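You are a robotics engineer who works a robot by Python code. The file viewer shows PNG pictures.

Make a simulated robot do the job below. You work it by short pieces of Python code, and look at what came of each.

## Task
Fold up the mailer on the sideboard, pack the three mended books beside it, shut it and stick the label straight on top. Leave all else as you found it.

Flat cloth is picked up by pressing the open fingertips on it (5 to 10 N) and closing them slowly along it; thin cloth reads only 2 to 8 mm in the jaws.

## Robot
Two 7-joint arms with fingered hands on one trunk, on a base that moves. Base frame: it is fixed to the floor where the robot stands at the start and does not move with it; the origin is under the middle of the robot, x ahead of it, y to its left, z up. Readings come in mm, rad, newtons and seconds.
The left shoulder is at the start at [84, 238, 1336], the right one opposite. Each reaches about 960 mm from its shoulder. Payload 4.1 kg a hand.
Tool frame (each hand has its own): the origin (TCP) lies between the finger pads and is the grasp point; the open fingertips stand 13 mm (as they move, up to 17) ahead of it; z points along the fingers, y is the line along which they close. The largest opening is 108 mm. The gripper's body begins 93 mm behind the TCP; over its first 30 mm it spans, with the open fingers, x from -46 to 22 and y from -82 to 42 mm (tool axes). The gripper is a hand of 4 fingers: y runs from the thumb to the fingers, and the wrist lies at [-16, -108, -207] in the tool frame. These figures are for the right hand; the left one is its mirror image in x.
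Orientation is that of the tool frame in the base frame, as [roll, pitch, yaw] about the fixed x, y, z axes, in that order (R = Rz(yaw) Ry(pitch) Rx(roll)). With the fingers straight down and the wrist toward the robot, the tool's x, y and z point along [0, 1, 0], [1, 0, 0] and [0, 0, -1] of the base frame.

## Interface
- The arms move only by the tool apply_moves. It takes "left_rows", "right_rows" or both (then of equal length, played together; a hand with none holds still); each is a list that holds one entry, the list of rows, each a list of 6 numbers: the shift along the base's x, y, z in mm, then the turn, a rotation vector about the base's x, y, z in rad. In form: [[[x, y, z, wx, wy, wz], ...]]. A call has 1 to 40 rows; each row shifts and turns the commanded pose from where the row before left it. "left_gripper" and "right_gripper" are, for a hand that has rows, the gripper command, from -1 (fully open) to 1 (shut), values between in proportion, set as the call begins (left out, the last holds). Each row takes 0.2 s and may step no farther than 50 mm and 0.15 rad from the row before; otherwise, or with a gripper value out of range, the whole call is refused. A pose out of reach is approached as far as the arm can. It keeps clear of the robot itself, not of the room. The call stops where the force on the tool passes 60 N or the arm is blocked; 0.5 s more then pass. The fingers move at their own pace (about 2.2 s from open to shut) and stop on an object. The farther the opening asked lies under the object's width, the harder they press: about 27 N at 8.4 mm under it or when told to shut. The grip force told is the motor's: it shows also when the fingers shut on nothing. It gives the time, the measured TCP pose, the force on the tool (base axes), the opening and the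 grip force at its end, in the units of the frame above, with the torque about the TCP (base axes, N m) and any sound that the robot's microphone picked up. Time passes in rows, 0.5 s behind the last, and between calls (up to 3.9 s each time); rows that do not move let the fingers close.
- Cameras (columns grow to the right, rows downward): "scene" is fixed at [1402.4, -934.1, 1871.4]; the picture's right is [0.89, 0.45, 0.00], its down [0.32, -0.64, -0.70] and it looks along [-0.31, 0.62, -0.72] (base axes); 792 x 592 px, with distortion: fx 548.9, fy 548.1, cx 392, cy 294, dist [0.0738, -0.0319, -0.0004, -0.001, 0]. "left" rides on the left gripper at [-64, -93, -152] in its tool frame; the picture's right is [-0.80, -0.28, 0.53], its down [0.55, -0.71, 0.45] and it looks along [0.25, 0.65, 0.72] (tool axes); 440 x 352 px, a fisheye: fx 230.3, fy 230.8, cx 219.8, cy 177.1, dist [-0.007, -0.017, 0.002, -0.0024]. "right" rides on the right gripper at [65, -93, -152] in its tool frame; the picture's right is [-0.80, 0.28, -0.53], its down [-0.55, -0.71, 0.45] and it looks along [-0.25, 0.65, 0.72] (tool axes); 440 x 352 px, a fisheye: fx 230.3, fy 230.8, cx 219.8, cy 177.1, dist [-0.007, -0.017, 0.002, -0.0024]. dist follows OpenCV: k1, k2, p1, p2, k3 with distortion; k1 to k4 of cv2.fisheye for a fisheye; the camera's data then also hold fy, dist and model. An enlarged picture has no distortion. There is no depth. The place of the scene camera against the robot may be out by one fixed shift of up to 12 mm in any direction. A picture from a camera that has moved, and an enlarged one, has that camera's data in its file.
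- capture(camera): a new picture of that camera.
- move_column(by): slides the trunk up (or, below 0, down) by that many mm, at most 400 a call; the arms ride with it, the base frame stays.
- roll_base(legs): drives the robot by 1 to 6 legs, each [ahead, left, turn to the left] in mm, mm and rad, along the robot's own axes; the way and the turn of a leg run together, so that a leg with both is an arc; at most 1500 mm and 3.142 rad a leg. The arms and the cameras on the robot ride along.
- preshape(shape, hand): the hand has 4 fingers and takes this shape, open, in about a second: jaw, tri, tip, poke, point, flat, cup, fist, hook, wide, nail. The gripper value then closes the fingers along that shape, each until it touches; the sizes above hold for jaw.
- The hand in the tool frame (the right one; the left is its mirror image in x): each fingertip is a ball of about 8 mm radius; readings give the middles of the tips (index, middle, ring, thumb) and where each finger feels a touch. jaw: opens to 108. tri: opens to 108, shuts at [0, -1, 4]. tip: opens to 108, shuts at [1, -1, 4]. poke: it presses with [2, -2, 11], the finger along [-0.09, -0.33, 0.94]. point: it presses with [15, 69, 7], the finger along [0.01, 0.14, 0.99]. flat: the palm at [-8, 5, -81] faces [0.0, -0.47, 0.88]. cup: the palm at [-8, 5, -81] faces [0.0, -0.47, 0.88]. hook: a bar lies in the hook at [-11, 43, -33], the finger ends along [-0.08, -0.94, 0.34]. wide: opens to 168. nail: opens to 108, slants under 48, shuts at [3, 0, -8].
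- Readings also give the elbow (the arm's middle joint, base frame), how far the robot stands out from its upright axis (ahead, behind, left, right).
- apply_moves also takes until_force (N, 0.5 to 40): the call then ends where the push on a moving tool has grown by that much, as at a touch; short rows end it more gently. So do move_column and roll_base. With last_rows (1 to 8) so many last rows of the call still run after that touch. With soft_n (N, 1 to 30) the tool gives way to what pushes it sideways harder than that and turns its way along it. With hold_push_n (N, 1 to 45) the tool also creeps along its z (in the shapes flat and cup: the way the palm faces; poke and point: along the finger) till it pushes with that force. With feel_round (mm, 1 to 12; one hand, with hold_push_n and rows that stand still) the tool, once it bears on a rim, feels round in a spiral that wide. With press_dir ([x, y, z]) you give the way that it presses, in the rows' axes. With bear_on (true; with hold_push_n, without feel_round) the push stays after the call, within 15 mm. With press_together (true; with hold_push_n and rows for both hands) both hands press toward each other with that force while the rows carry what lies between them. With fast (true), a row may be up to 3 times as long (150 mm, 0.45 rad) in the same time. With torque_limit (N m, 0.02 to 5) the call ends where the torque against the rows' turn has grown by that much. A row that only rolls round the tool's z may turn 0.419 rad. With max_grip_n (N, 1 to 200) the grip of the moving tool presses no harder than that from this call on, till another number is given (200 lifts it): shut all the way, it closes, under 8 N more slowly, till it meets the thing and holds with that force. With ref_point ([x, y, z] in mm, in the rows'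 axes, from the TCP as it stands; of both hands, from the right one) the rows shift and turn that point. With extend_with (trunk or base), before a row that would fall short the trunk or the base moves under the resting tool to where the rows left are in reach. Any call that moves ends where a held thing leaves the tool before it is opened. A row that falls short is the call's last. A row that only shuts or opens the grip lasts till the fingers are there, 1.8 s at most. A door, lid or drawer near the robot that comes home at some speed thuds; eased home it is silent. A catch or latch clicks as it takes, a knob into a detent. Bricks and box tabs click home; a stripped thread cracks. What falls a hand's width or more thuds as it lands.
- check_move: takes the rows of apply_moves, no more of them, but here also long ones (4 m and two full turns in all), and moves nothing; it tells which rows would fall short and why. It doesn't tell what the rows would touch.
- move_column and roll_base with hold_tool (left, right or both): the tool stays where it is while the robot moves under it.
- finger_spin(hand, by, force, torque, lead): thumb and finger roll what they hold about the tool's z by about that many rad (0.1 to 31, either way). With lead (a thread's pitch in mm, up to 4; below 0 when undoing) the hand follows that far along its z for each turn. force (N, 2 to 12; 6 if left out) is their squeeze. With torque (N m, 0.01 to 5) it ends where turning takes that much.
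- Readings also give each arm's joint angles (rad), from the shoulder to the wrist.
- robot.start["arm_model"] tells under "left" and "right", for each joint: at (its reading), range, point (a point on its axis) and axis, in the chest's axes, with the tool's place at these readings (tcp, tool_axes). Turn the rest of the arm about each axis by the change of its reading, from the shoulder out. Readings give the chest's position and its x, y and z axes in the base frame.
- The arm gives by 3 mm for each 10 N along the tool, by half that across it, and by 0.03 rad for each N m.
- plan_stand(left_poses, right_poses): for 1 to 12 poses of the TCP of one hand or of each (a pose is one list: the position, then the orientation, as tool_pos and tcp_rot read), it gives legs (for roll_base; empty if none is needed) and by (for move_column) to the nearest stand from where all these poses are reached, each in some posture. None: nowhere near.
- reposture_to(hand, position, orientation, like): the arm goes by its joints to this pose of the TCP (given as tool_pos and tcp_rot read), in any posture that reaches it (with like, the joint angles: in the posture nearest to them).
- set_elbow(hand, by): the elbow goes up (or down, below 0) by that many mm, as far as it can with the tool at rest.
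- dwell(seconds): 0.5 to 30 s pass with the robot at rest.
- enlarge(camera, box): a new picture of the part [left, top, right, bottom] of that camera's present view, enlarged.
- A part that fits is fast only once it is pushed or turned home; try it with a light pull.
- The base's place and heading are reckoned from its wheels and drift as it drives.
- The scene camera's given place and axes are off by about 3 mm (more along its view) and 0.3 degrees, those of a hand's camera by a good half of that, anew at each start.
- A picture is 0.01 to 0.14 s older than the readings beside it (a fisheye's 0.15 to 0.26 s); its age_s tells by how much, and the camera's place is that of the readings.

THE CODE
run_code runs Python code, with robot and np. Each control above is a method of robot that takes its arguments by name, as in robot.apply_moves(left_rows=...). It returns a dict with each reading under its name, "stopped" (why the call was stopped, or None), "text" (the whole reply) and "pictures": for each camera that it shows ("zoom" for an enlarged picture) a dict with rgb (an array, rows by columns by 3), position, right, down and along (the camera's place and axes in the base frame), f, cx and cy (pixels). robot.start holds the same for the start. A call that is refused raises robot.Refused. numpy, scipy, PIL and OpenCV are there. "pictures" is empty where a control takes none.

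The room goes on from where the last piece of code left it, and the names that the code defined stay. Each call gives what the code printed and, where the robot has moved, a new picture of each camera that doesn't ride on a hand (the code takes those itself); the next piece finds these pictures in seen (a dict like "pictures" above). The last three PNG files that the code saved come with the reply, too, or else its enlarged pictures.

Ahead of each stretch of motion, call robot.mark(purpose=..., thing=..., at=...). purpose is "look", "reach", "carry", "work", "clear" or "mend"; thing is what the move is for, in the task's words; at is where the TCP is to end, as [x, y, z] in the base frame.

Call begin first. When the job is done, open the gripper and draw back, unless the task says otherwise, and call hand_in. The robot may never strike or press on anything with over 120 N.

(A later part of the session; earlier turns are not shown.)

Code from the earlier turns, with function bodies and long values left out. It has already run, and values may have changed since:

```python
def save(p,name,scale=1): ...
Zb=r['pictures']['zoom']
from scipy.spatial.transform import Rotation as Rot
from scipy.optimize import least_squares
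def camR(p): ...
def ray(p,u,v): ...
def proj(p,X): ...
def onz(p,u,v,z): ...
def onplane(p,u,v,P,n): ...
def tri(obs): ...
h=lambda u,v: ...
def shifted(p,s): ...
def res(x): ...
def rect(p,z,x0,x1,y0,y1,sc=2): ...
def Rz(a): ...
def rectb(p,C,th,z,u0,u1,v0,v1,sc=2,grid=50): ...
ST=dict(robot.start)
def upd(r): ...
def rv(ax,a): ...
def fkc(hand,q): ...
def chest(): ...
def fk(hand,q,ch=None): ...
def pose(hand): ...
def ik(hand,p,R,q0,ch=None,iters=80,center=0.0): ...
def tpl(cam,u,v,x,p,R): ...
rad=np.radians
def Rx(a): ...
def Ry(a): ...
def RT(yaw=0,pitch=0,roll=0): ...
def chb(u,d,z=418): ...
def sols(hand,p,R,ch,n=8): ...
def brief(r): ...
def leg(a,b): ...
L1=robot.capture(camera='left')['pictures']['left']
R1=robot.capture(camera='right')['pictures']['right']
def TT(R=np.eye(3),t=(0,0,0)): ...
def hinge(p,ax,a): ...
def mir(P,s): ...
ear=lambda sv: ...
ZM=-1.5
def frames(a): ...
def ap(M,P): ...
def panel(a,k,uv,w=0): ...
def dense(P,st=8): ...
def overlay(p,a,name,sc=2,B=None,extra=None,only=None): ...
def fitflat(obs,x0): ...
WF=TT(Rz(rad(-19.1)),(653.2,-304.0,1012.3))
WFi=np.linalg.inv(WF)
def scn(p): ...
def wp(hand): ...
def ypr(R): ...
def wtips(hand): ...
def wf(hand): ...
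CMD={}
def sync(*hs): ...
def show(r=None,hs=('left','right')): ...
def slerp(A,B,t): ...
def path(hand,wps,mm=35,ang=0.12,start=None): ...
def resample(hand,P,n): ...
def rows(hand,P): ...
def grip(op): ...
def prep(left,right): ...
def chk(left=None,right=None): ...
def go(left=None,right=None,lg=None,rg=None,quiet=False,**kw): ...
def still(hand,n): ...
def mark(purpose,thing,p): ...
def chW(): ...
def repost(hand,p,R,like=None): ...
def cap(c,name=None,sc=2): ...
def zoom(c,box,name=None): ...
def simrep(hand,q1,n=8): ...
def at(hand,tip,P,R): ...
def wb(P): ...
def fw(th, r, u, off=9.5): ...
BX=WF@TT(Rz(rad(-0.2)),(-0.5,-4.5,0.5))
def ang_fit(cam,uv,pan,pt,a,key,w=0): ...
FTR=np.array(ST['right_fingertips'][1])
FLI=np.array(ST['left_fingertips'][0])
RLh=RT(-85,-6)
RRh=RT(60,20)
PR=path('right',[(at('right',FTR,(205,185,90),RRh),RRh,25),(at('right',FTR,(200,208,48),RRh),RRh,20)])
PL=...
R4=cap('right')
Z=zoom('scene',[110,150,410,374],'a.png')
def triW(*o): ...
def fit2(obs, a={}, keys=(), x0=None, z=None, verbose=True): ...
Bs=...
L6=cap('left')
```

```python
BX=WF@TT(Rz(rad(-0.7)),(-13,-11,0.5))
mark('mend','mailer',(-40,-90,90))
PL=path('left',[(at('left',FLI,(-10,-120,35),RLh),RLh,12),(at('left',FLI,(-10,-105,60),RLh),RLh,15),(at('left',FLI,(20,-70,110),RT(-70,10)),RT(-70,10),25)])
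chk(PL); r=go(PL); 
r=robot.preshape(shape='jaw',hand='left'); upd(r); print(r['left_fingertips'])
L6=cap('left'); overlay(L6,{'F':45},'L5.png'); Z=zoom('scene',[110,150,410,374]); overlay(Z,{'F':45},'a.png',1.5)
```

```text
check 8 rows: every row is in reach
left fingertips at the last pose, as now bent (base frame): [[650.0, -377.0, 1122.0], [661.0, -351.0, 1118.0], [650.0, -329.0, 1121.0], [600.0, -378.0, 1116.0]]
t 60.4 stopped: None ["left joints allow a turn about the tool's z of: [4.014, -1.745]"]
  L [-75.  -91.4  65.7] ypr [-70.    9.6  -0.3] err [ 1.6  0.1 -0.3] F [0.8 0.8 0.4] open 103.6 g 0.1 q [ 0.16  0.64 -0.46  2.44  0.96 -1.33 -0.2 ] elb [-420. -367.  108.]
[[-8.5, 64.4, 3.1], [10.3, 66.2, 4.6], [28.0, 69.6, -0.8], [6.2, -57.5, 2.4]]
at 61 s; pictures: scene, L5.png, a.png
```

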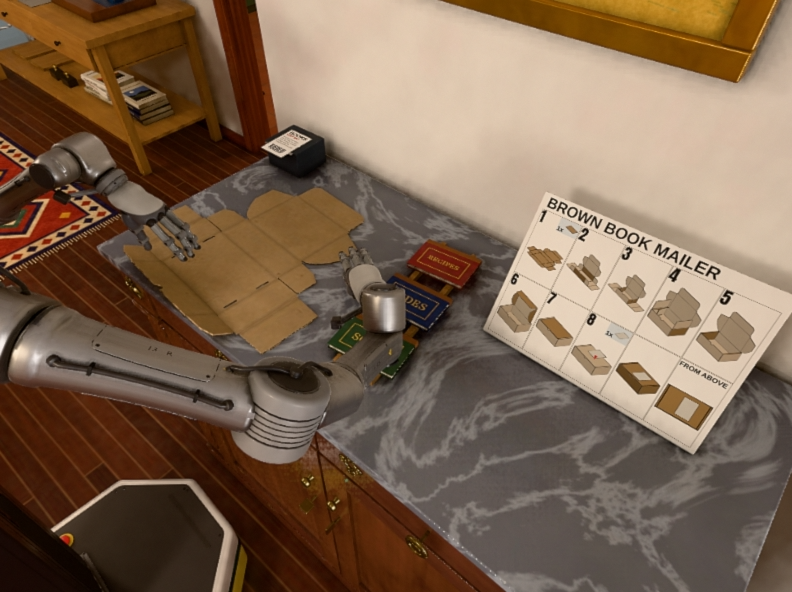

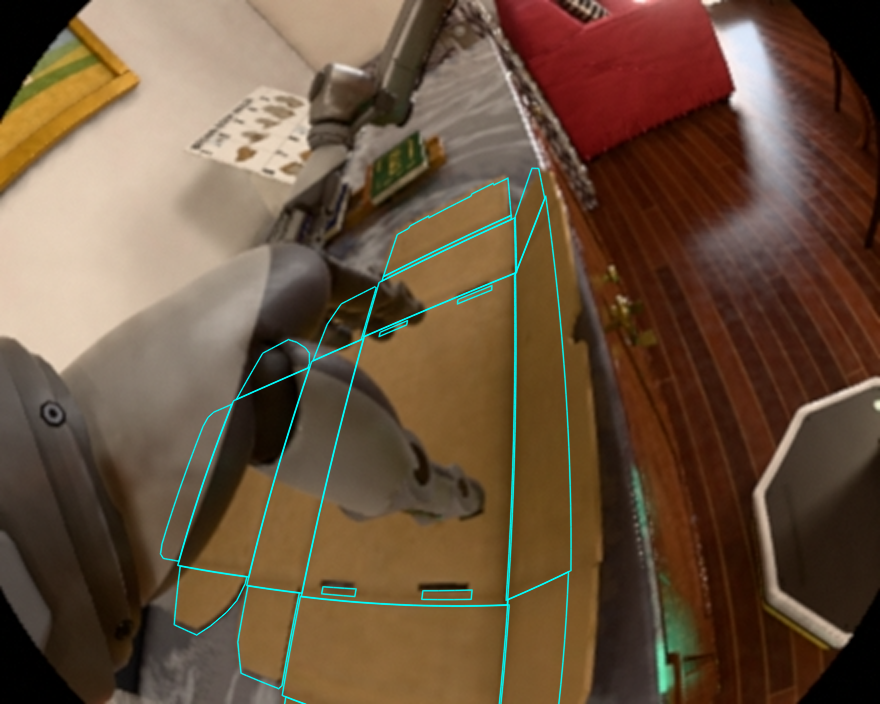

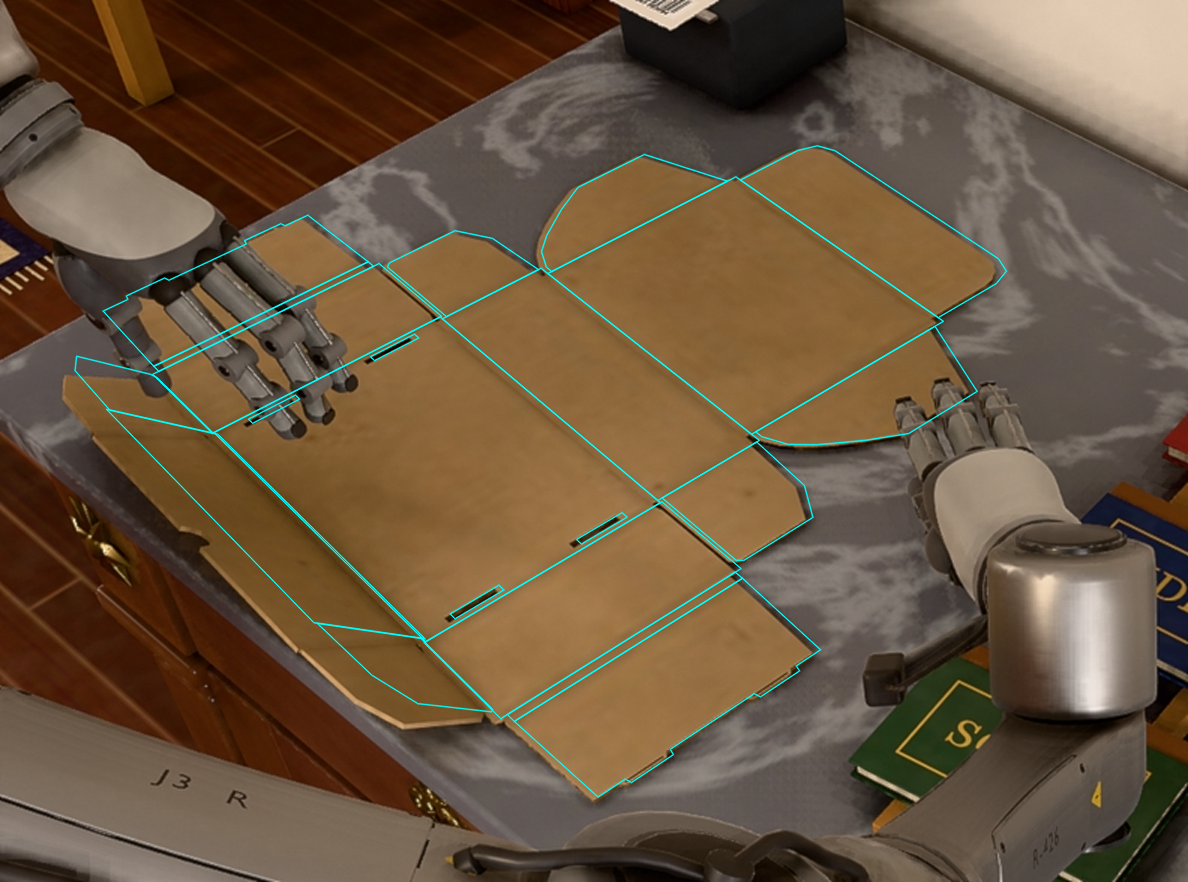

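```python
ZbS=scn(Zb)
print('blue FL',triW((R4,*h(537,487)),(ZbS,249,253),(R1,*h(220,271))))
print('green BL',triW((R4,*h(438,506)),(ZbS,199,300)),'green FL',triW((R4,*h(13,570)),(ZbS,94,417),(R1,*h(162,378))))
print('red FL',triW((R1,*h(267,202)),(ZbS,386,118),(L1,*h(682,162))))
_,aa=fit2([(Z,(404+.5)/1.5,722/1.5,'eFr',(162,-145)),(Z,300/1.5,648/1.5,'F',(113.5,-150)),(Z,600/1.5,800/1.5,'base',(268,-71.5)),(Z,811/1.5,654/1.5,'base',(268,71.5)),(Z,391/1.5,349/1.5,'base',(-110,41)),(Z,597/1.5,530/1.5,'base',(110,41))],{'F':32},['F'])
def Rzy(z,y):
    z=np.array(z,float); z/=np.linalg.norm(z); y=np.array(y,float); y=y-z*(y@z); y/=np.linalg.norm(y); return np.array([np.cross(y,z),y,z]).T
th=rad(34); dn=np.array([0,np.cos(th),-np.sin(th)]); nn=np.array([0,np.sin(th),np.cos(th)])
RP=Rzy(dn*np.cos(rad(42))+np.array([1,0,0])*np.sin(rad(42)),nn); print(ypr(RP))
G=wb([35,-77,ZM])-dn*58+nn*4; print(G)
PL=path('left',[((-60,-135,95),slerp(CMD['left'][1],RP,0.45)),(G-RP[:,2]*48+nn*6,RP),(G-RP[:,2]*22+nn*2,RP,20)])
chk(PL); chk(PL+path('left',[(G,RP),(G+[0,28,140],RP)],start=PL[-1]))
for p,R in PL: print(p.round(),(p+R@[6,-40,2]).round(),(p+R@[10,40,4]).round())
```

```text
blue FL (array([317.9, 148.7,  30.1]), [2.2, 2.8, 3.2])
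green BL (array([326.1,  99.8,  31.3]), [1.3, 1.3]) green FL (array([345.1,   8.9,  29.2]), [1.4, 2.6, 3.5])
red FL (array([293.8, 282.8,  28.6]), [2.2, 1.9, 2.8])
pose [ -7.87 -15.08   0.57] {'F': np.float64(34.4)} res mm [20.8  5.8  4.4  8.7  4.   3.9]
[-36.74  63.38 -21.97]
[  21.06 -134.27   34.75]
check 13 rows: every row is in reach
left fingertips at the last pose, as now bent (base frame): [[630.0, -416.0, 1112.0], [622.0, -400.0, 1106.0], [609.0, -387.0, 1104.0], [600.0, -469.0, 1005.0]]
check 19 rows: every row is in reach
left fingertips at the last pose, as now bent (base frame): [[657.0, -382.0, 1241.0], [649.0, -367.0, 1235.0], [636.0, -354.0, 1233.0], [627.0, -436.0, 1134.0]]
[ -73. -100.   72.] [-111. -110.   59.] [-41. -75.  78.]
[ -70. -109.   78.] [-105. -121.   62.] [-40. -82.  87.]
[ -67. -118.   83.] [-100. -131.   64.] [-40. -89.  96.]
[ -63. -126.   89.] [ -94. -141.   67.] [-39. -97. 105.]
[ -60. -135.   95.] [ -87. -151.   70.] [ -39. -104.  114.]
[ -52. -139.   89.] [ -76. -157.   61.] [ -35. -108.  110.]
[ -44. -143.   83.] [ -64. -162.   53.] [ -31. -112.  106.]
[ -36. -148.   77.] [ -51. -166.   45.] [ -27. -116.  102.]
[ -27. -152.   71.] [ -39. -171.   37.] [ -23. -120.   98.]
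[ -19. -156.   66.] [ -27. -175.   30.] [ -20. -125.   93.]
[ -11. -160.   60.] [ -14. -178.   23.] [ -16. -130.   87.]
[  -2. -154.   53.] [  -5. -171.   16.] [  -7. -123.   80.]
[   6. -147.   46.] [   3. -165.    9.] [   2. -116.   73.]
at 61 s; pictures: scene
```

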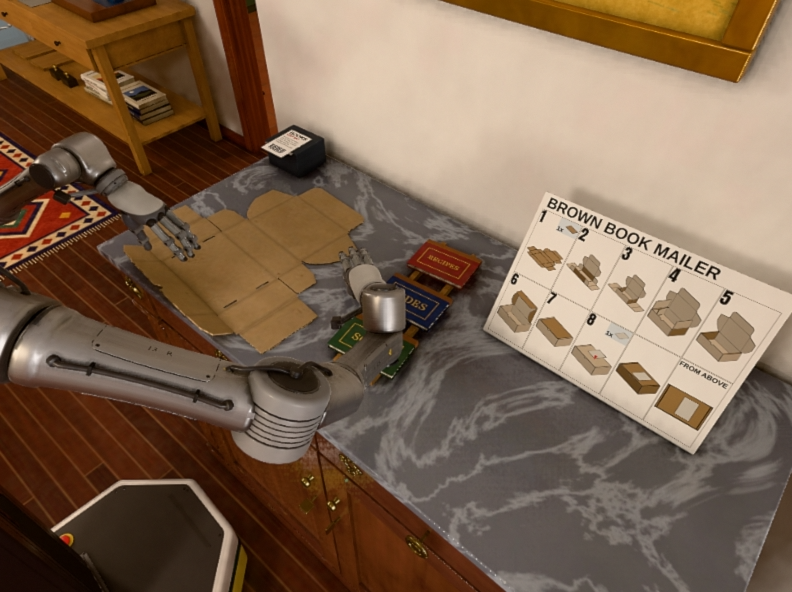

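```python
mark('reach','mailer',G)
PL=path('left',[((-60,-138,95),slerp(CMD['left'][1],RP,0.45)),(G-RP[:,2]*48+nn*2,RP),(G-RP[:,2]*22,RP,15)])
r=go(PL,lg=grip(32)); print(wtips('left'))
L7=cap('left'); overlay(L7,{'F':33},'L5.png'); Z=zoom('scene',[110,200,260,312],'a.png')
```

```text
t 64.8 stopped: None ["left joints allow a turn about the tool's z of: [3.84, -0.524]"]
  L [   7.1 -147.3   43.9] ypr [-36.8  63.3 -22.1] err [0.8 0.5 0. ] F [ 0.5  0.2 -1.1] open 31.8 g 0.0 q [-0.52  0.28 -0.71  2.12  0.01  0.19  0.28] elb [-280. -638.   80.]
[[  16.46 -137.21   64.73]
 [   2.29 -125.77   58.78]
 [ -13.64 -119.26   53.28]
 [   8.41 -157.96   22.38]]
at 65 s; pictures: scene, L5.png, a.png
```

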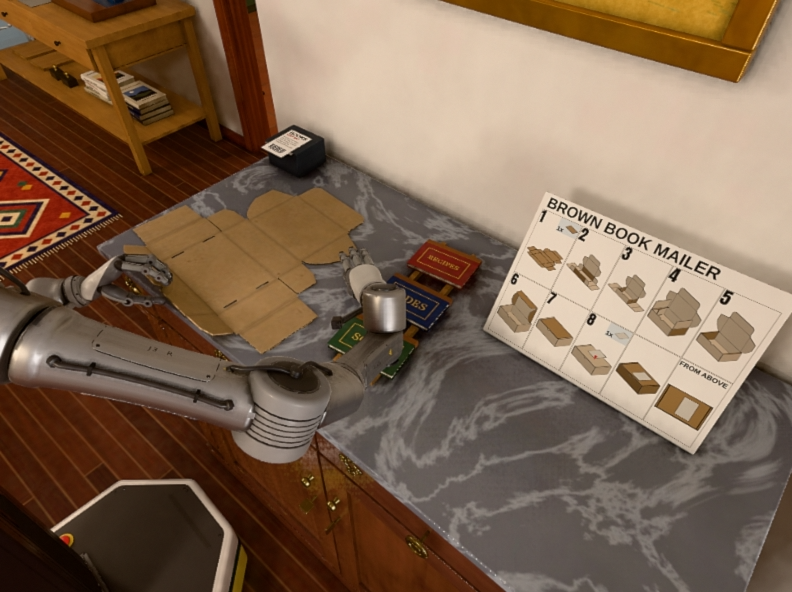

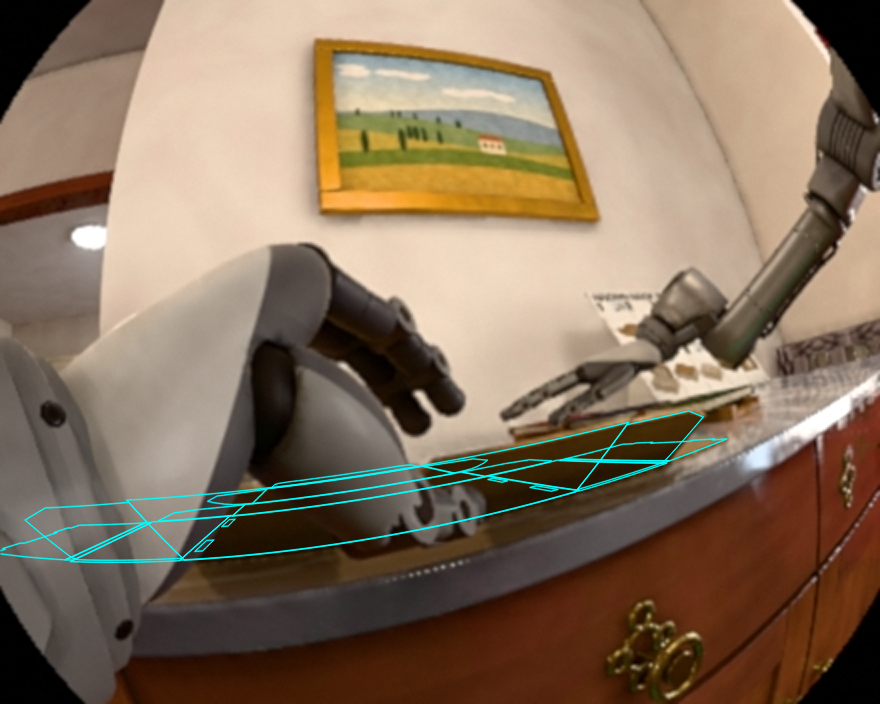

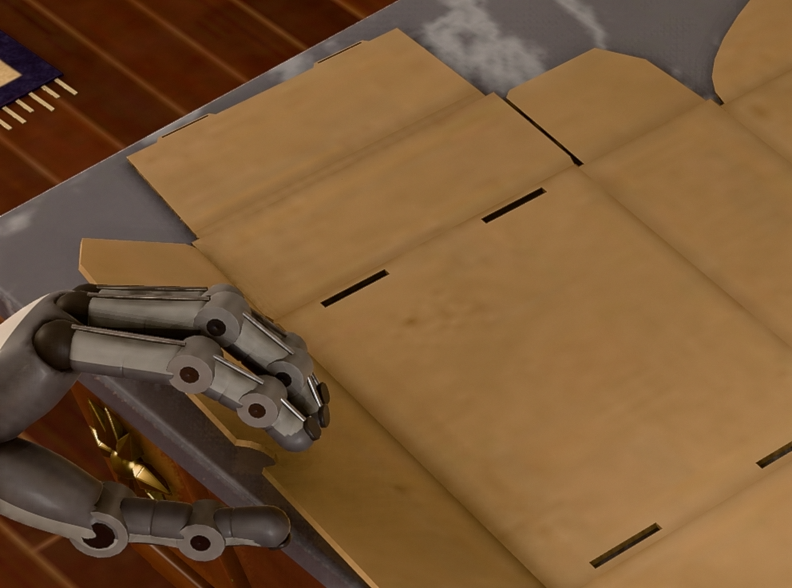

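```python
r=go(path('left',[(G-RP[:,2]*1,RP,6)]),lg=grip(22),quiet=True)
r=go(still('left',5),lg=1,max_grip_n=16); print(wtips('left'))
mark('work','mailer',G+[0,26,140])
RRh=RT(62,10); FTR=np.array(ST['right_fingertips'][1]); print(ST['right_fingertips'])
g0=CMD['left'][0].copy()
PL=path('left',[(g0+[0,4,40],RP,10),(g0+[0,14,90],RP,17),(g0+[0,28,140],RP,17)])
PR=path('right',[(at('right',FTR,(182,205,20),RRh),RRh,20)])
chk(PL,PR); r=go(PL,PR); print(wtips('right'))
R5=cap('right','R4.png'); Z=zoom('scene',[110,130,410,354],'a.png')
```

```text
t 68.1 stopped: None ['left_mean force: [0.09, 0.27, 0.38]', 'left_touch: [[-9.3, 0.3, 3.9], [8.9, -1.0, 2.8], [27.6, -0.7, 1.0], [-0.8, -3.5, 2.4]]', 'right_mean force: [0.0, -0.03, -0.04]', "left joints allow a turn about the tool's z of: [4.712, -0.349]"]
  L [  22.2 -134.5   36.5] ypr [-36.8  63.2 -22.1] err [1.9 0.4 1.3] F [0.1 1.1 1. ] open 0.0 g 16.2 q [-0.48  0.24 -0.71  2.08  0.01  0.19  0.27] elb [-264. -624.   72.]
[[  31.84 -134.48   42.62]
 [  17.24 -124.73   36.37]
 [   1.   -115.83   28.89]
 [  25.43 -138.58   28.49]]
[[12.0, 104.5, -26.1], [-12.1, 114.6, -21.5], [-36.6, 105.1, -26.8], [14.3, 53.4, -29.7]]
check 12 rows: every row is in reach
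left fingertips at the last pose, as now bent (base frame): [[648.0, -415.0, 1193.0], [637.0, -401.0, 1187.0], [626.0, -388.0, 1180.0], [640.0, -416.0, 1179.0]]
right fingertips at the last pose, as now bent (base frame): [[882.0, -195.0, 1035.0], [891.0, -170.0, 1032.0], [916.0, -162.0, 1035.0], [915.0, -234.0, 1030.0]]
t 71.2 stopped: None ['left_touch: [[-9.1, 2.3, 3.8], [8.7, -0.5, 2.4], [26.8, -4.6, -1.9], [0.0, -2.8, 4.5]]', "left joints allow a turn about the tool's z of: [3.142, -0.349]", "right joints allow a turn about the tool's z of: [2.967, -6.283]"]
  L [  21.  -105.9  174.7] ypr [-36.7  63.1 -22.3] err [ 0.6  1.  -0.5] F [-0.3 -0.3 -0.6] open 0.0 g 16.4 q [-0.38  0.19 -0.72  2.42 -0.12 -0.27  0.41] elb [-249. -580.   57.]
  R [272.1 142.7 -21.1] ypr [61.9  9.9  0. ] err [-0.6 -0.4 -0. ] F [1.  0.2 0. ] open 0.1 g 0.1 q [ 0.93  0.99 -1.49  1.24 -0.54  0.49  1.63] elb [ 536. -186.  312.]
[[179.63 178.5   22.66]
 [181.52 204.82  19.87]
 [202.13 221.58  23.45]
 [223.48 152.45  17.38]]
at 71 s; pictures: scene, R4.png, a.png
```

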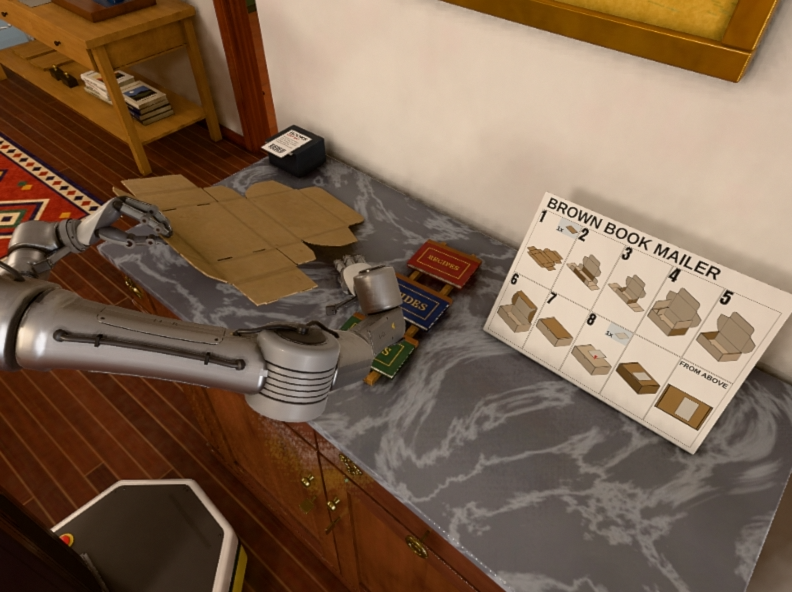

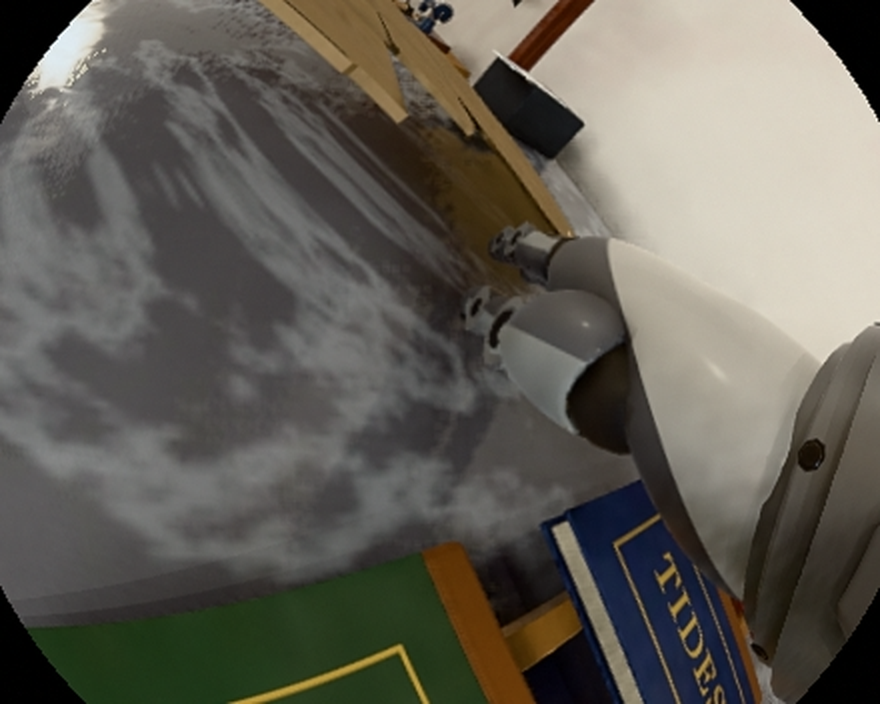

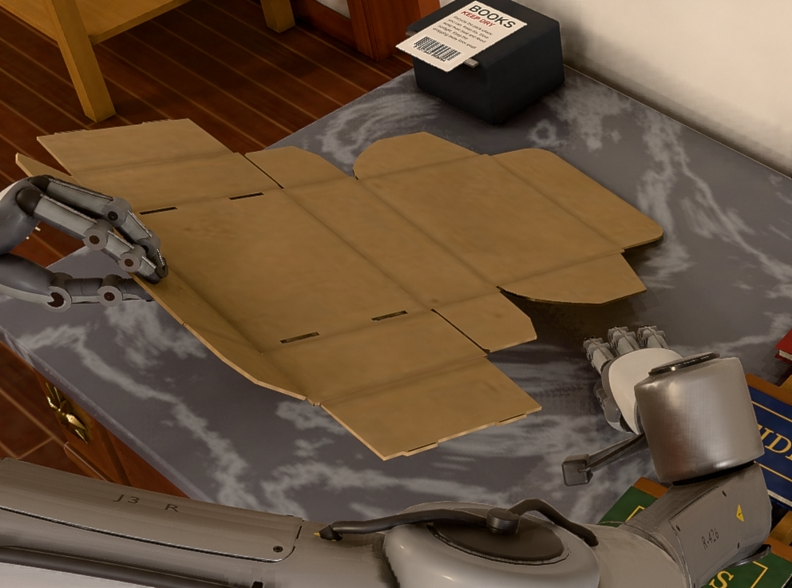

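```python
def fit6(obs,a={},keys=(),B0=None,prior=None):
    B0=WFi@(BX if B0 is None else B0); x0=[*B0[:3,3],*np.degrees(Rot.from_matrix(B0[:3,:3]).as_rotvec())]+[a.get(k,0) for k in keys]
    def mk(x): return WF@TT(Rot.from_rotvec(rad(x[3:6])).as_matrix(),x[:3]),{**a,**dict(zip(keys,x[6:]))}
    def f(x):
        B,aa=mk(x); out=[]
        for o in obs:
            X=ap(B,panel(aa,o[3],[o[4]],o[5] if len(o)>5 else 0)); d=np.linalg.norm(X[0]-o[0]['position'])
            out+=list((proj(o[0],X)[0]-[o[1],o[2]])*d/o[0]['f'])
        if prior: out+=list(prior(WFi@B,aa))
        return np.array(out)
    s=least_squares(f,x0); print('pose',s.x[:6],dict(zip(keys,s.x[6:].round(1))),'res',np.linalg.norm(s.fun[:2*len(obs)].reshape(-1,2),axis=1).round(1))
    return mk(s.x)
obs=[(Z,598,303,'Dr',(170,217)),(Z,646,291,'Dr',(170,271)),(Z,534,339,'eBr',(186,132)),(Z,540,407,'base',(268,71.5)),(Z,386,457,'base',(268,-71.5)),(Z,389,316,'base',(110,41)),(Z,299,337,'base',(110,-41)),(Z,246,196,'base',(-110,41)),(Z,189,119,'base',(-268,71.5)),(Z,38,137,'base',(-268,-71.5)),(Z,425,132,'Dl',(-170,271)),(Z,621,251,'lid',(106,296)),(R5,*h(408,115),'base',(268,71.5)),(R5,*h(473,128),'eBr',(186,132))]
B,aa=fit6(obs,{},['B','lid'],B0=WF@TT(Rx(rad(-16)),(-13,10,100)),prior=lambda B,a:[ap(B,panel(a,'T',[(0,367)]))[0,2]-0.5])
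print(ap(WFi@B,panel(aa,'Dr',[(170,217),(170,271),(157,195),(140,172),(106,200)])),ap(WFi@B,panel(aa,'eBr',[(186,132),(162,145)])),ap(WFi@B,[(0,-77,0),(268,71,0)]))
```

```text
pose [-15.41   0.7  105.3  -17.93   0.14  -0.87] {'B': np.float64(0.8), 'lid': np.float64(1.0)} res [3.8 2.2 3.5 1.9 2.6 0.8 0.4 0.3 0.3 2.2 0.6 1.  2.4 4. ]
[[157.75 205.41  41.54]
 [158.55 257.29  26.55]
 [144.43 184.48  47.65]
 [127.09 162.65  54.03]
 [ 93.51 190.07  46.26]] [[172.5  123.63  65.43]
 [148.69 136.42  61.6 ]] [[-16.54 -72.56 129.  ]
 [253.59  64.13  83.45]]
at 71 s; pictures: none, as the robot has not moved
```

```python
Ra=RT(65,14); Rb=RT(70,29)
mark('work','mailer',at('right',FTR,(98,205,58),Rb))
PR=path('right',[(at('right',FTR,(150,187,19),RRh),RRh,18),(at('right',FTR,(127,188,22),Ra),Ra,12)])
r=go(right=PR)
PR=path('right',[(at('right',FTR,(112,195,42),slerp(Ra,Rb,.55)),slerp(Ra,Rb,.55),7),(at('right',FTR,(98,205,58),Rb),Rb,7)])
PR+=[PR[-1]]*5
PL=path('left',[(g0+[0,14,90],RP,14),(g0+[0,4,40],RP,14),(g0+[0,0,2],RP,8)])
chk(PL,PR); r=go(PL,PR); print(wtips('right'))
R5=cap('right','R4.png'); Z=zoom('scene',[110,130,410,354],'a.png')
```

```text
t 72.9 stopped: None ['left_touch: [[-8.7, 2.2, 4.0], [8.5, -0.9, 3.7], [26.1, -3.4, -2.4], [-0.3, -2.6, 4.5]]', "right joints allow a turn about the tool's z of: [3.316, -6.283]"]
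  R [216.6 131.3 -25.8] ypr [65.  13.8  0.2] err [-1.4 -0.9  0.8] F [-0.   0.1  0. ] open 0.1 g 0.1 q [ 0.9   0.93 -1.45  1.29 -0.54  0.45  1.59] elb [ 523. -181.  290.]
check 13 rows: every row is in reach
left fingertips at the last pose, as now bent (base frame): [[639.0, -440.0, 1055.0], [629.0, -427.0, 1048.0], [616.0, -417.0, 1041.0], [630.0, -443.0, 1042.0]]
right fingertips at the last pose, as now bent (base frame): [[806.0, -169.0, 1069.0], [812.0, -143.0, 1070.0], [836.0, -131.0, 1069.0], [841.0, -200.0, 1048.0]]
t 76.7 stopped: None ['left_touch: [[-8.6, -0.8, 3.8], [9.1, -1.3, 4.1], [27.1, -1.5, -0.3], [-1.3, -3.7, 3.2]]', 'right_touch: [-, [-9.4, 97.6, -48.7], -, -]', "left joints allow a turn about the tool's z of: [4.712, -0.349]", "right joints allow a turn about the tool's z of: [3.665, -6.283]", 'the right forearm leant on something, up to 28 N']
  L [  21.5 -135.5   35.1] ypr [-36.6  63.1 -21.9] err [ 1.1 -0.6 -2.1] F [-1.4 -1.1 -0.2] open 0.0 g 16.5 q [-0.49  0.23 -0.7   2.06 -0.05  0.18  0.32] elb [-262. -622.   72.]
  R [180.2 163.8 -12.6] ypr [69.7 28.9 -0.3] err [2.  0.9 3.8] F [0.8 0.1 0.1] open 0.1 g 0.0 q [ 0.78  0.76 -1.2   1.06 -0.38  0.68  1.27] elb [ 484. -183.  227.]
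[[102.38 178.82  58.4 ]
 [ 99.91 206.06  61.59]
 [116.7  224.37  61.33]
 [144.75 161.41  39.11]]
at 77 s; pictures: scene, R4.png, a.png
```

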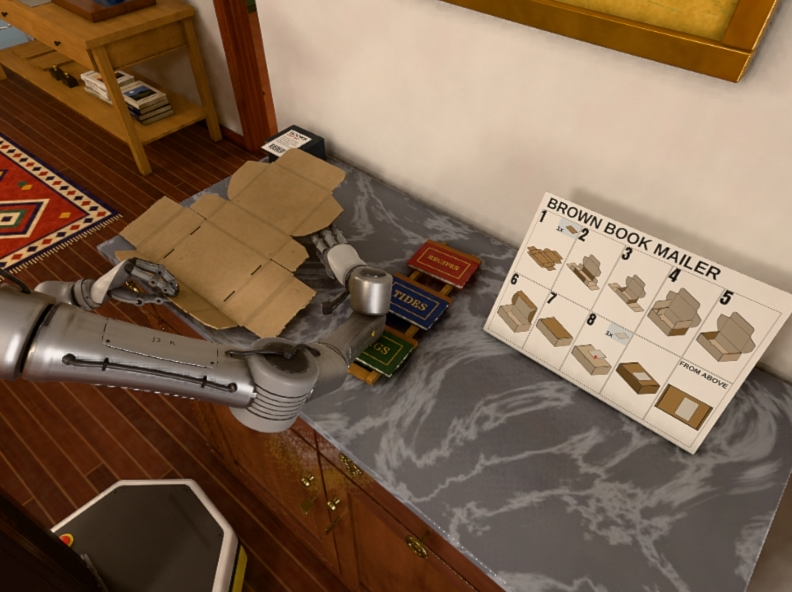

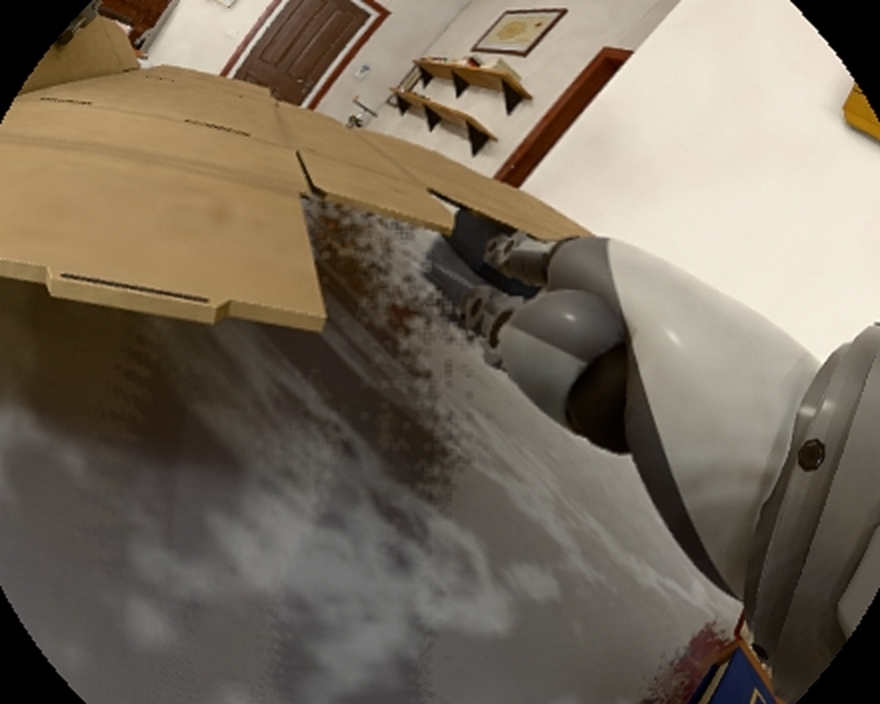

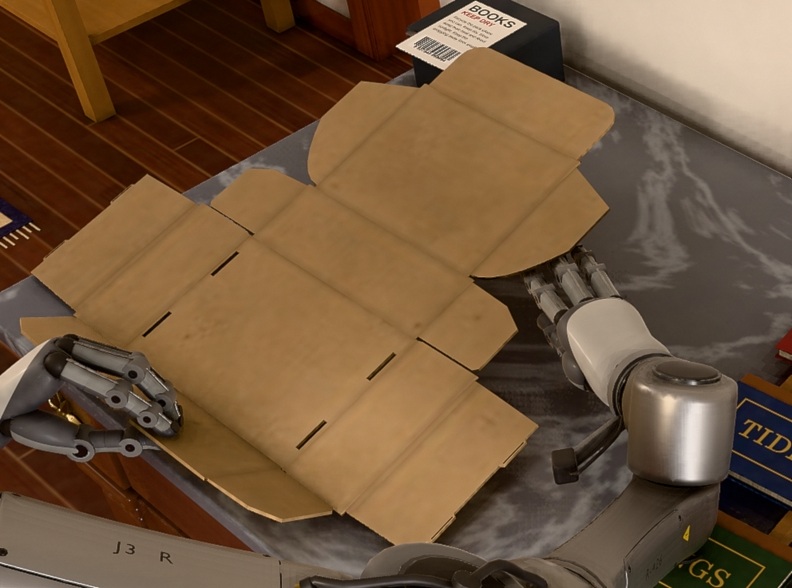

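```python
p,R,P,A=fk('right',ST['right_joint angles'],chW()); print('wrist',P[5],'axis6',A[5],'axis5',A[4],'elbow',P[3])
Rc=RT(70,22)
mark('mend','mailer',at('right',FTR,(84,205,76),Rc))
r=go(right=path('right',[(at('right',FTR,(84,205,76),Rc),Rc,8)])); print(wtips('right'))
p,R,P,A=fk('right',ST['right_joint angles'],chW()); print('wrist',P[5],'axis6',A[5])
Z=zoom('scene',[110,130,410,354],'a.png'); Zb2=zoom('scene',[310,230,510,390],'b.png')
```

```text
wrist [366.2  106.5  119.49] axis6 [-0.27  0.41  0.87] axis5 [-0.39  0.78 -0.48] elbow [ 482.   -188.06  231.22]
t 78.8 stopped: None ['left_touch: [[-10.3, -0.9, 5.2], [8.6, -0.9, 4.6], [27.3, -2.6, 1.3], [-0.9, -4.5, 1.9]]', 'right_touch: [[13.4, 99.4, -41.9], -, -, -]', "right joints allow a turn about the tool's z of: [3.316, -6.283]", 'the right forearm leant on something, up to 26 N']
  R [170.5 159.8  12.9] ypr [69.8 21.7  0.2] err [-1.6 -0.3 -0.2] F [ 0.4 -0.3 -1.6] open 103.9 g 0.0 q [ 0.9   0.84 -1.34  1.2  -0.47  0.57  1.48] elb [ 497. -166.  276.]
[[ 84.92 176.92  76.41]
 [ 82.23 205.28  75.2 ]
 [ 98.95 223.65  75.93]
 [129.35 159.81  60.28]]
wrist [340.91 112.67 168.26] axis6 [-0.45  0.26  0.85]
at 79 s; pictures: scene, a.png, b.png
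```

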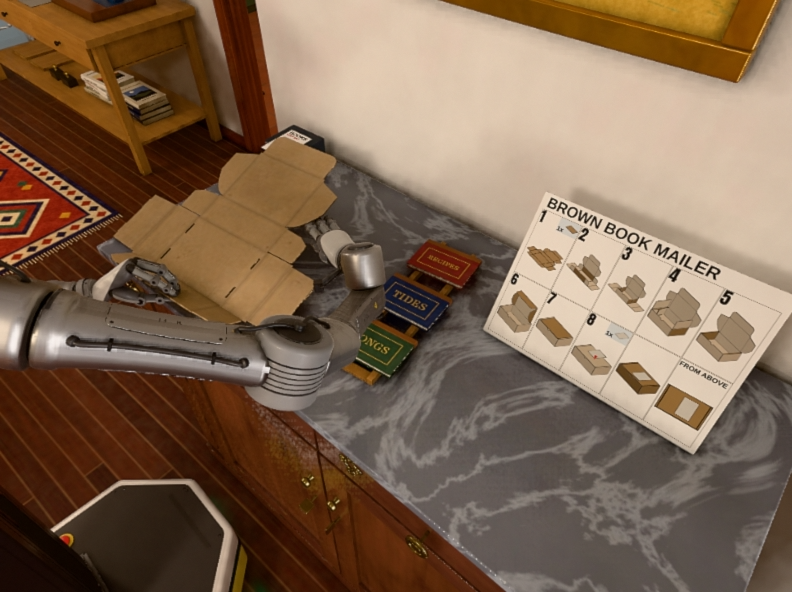

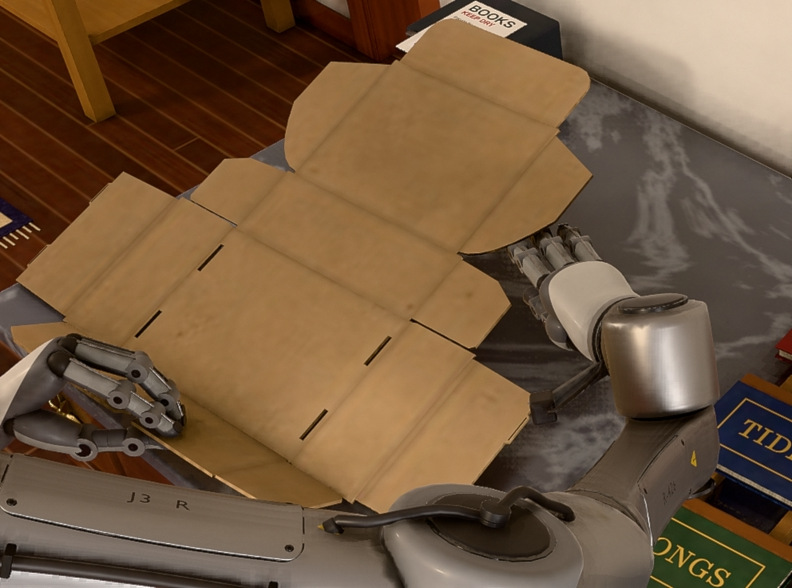

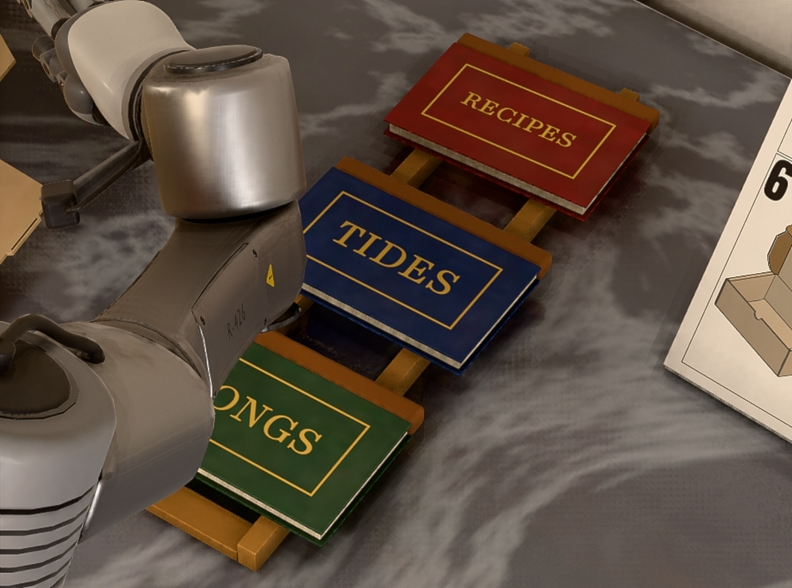

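```python
R5=cap('right','R4.png')
obs=[(Z,558,221,'Dr',(170,217)),(Z,593,174,'Dr',(170,271)),(Z,511,303,'eBr',(186,132)),(Z,377,351,'base',(110,41)),(Z,313,424,'base',(110,-41)),(Z,210,258,'base',(-110,41)),(Z,148,324,'base',(-110,-41)),(Z,124,172,'base',(-268,71.5)),(Z,17,280,'base',(-268,-71.5)),(Z,330,62,'Dl',(-170,271)),(Z,560,131,'lid',(106,296)),(Z,214,476,'F',(113.5,-150))]
B,aa=fit6(obs,{'F':33},['F'],B0=WF@TT(Rx(rad(16)),(-13,-10,20)),prior=lambda B,a:[ap(B,[(-230,-74,0)])[0,2]-1])
print(ap(WFi@B,panel(aa,'Dr',[(170,217),(170,271),(157,195),(140,172),(106,200)])),ap(WFi@B,[(0,-77,0),(268,-71,0),(-268,-71,0)]))
overlay(Z,aa,'a.png',1.5,B=B); overlay(R5,aa,'R4.png',B=B)
```

```text
pose [-28.82 -22.85  29.84  18.31  -0.37   8.53] {'F': np.float64(47.8)} res [0.7 3.5 0.8 1.7 0.7 3.  2.1 1.  3.1 2.6 1.9 1. ]
[[107.46 205.41 102.76]
 [ 99.53 256.08 119.64]
 [ 97.83 182.88  95.49]
 [ 84.39 158.83  87.79]
 [ 46.66 180.19  95.53]] [[ -17.51  -95.11    5.77]
 [ 246.66  -50.69   15.66]
 [-283.45 -128.28   -0.38]]
at 79 s; pictures: a.png, R4.png
```

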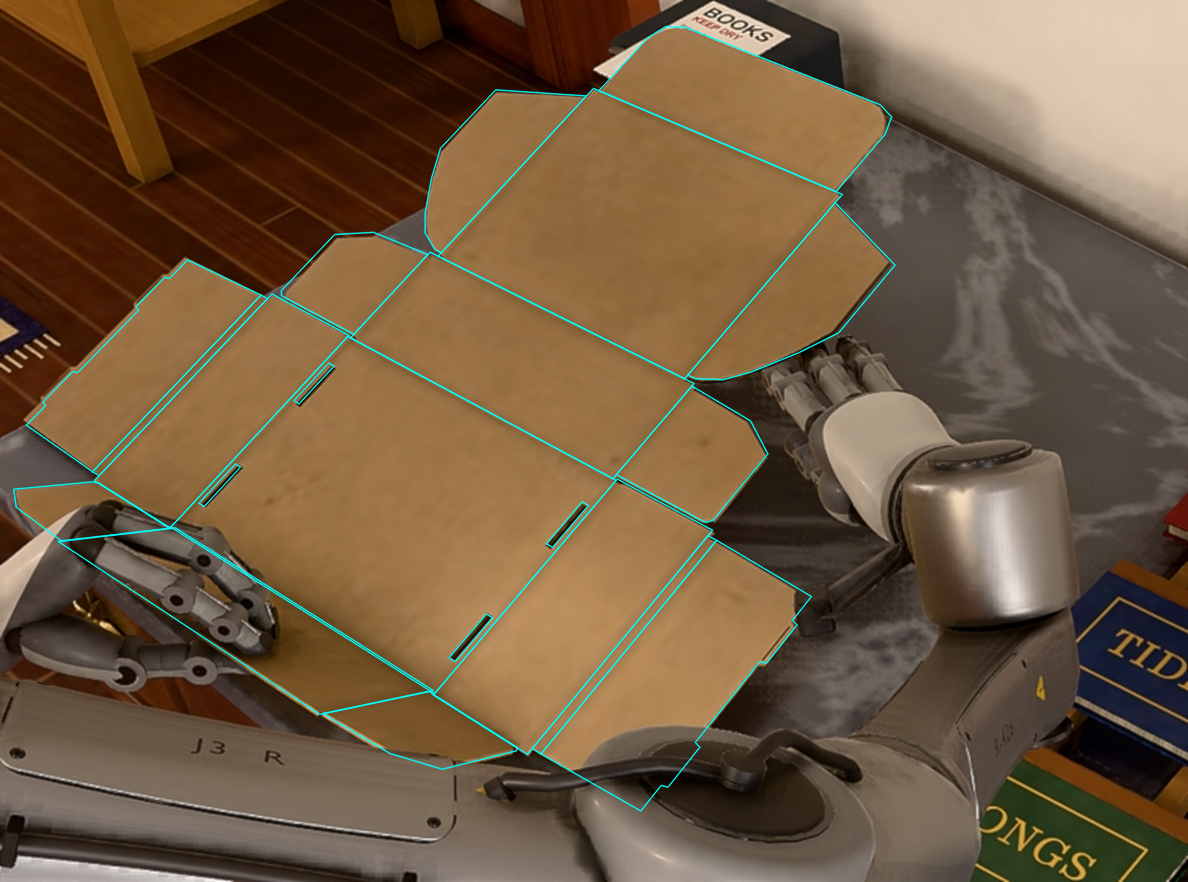

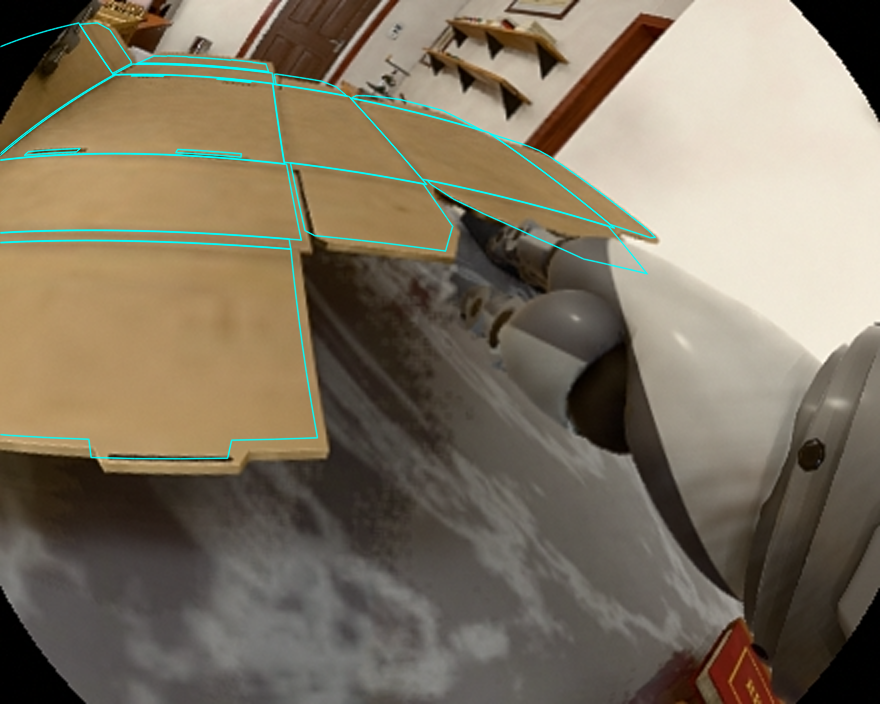

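```python
def forearm(hand,q=None):
    q=ST[hand+'_joint angles'] if q is None else q
    p,R,P,A=fk(hand,q,chW()); return P,A
mark('mend','mailer',at('right',FTR,(185,205,20),RT(68,8)))
Rd=RT(68,8)
PR=path('right',[(at('right',FTR,(105,205,45),RT(69,14)),RT(69,14),8),(at('right',FTR,(122,205,19),Rd),Rd,7),(at('right',FTR,(185,205,17),Rd),Rd,10),(at('right',FTR,(190,195,60),RT(72,0)),RT(72,0),25)])
chk(None,PR); r=go(right=PR)
R5=cap('right','R4.png'); Z=zoom('scene',[110,130,410,354],'a.png')
```

```text
check 19 rows: every row is in reach
right fingertips at the last pose, as now bent (base frame): [[889.0, -208.0, 1078.0], [895.0, -182.0, 1072.0], [917.0, -169.0, 1077.0], [929.0, -240.0, 1081.0]]
t 83.1 stopped: None ['left_touch: [[-8.9, -0.1, 3.6], [9.3, -0.5, 4.2], [26.2, -3.4, 0.0], [-0.2, -4.7, 3.3]]', "right joints allow a turn about the tool's z of: [0.873, -6.283]"]
  R [294.6 147.2  37.8] ypr [72.  -0.   0.1] err [-0.7 -0.9 -0.7] F [-1.2  0.2 -0.3] open 0.0 g 0.0 q [ 1.17  1.03 -1.65  1.2  -0.66  0.73  1.74] elb [ 528. -155.  381.]
at 83 s; pictures: scene, R4.png, a.png
```

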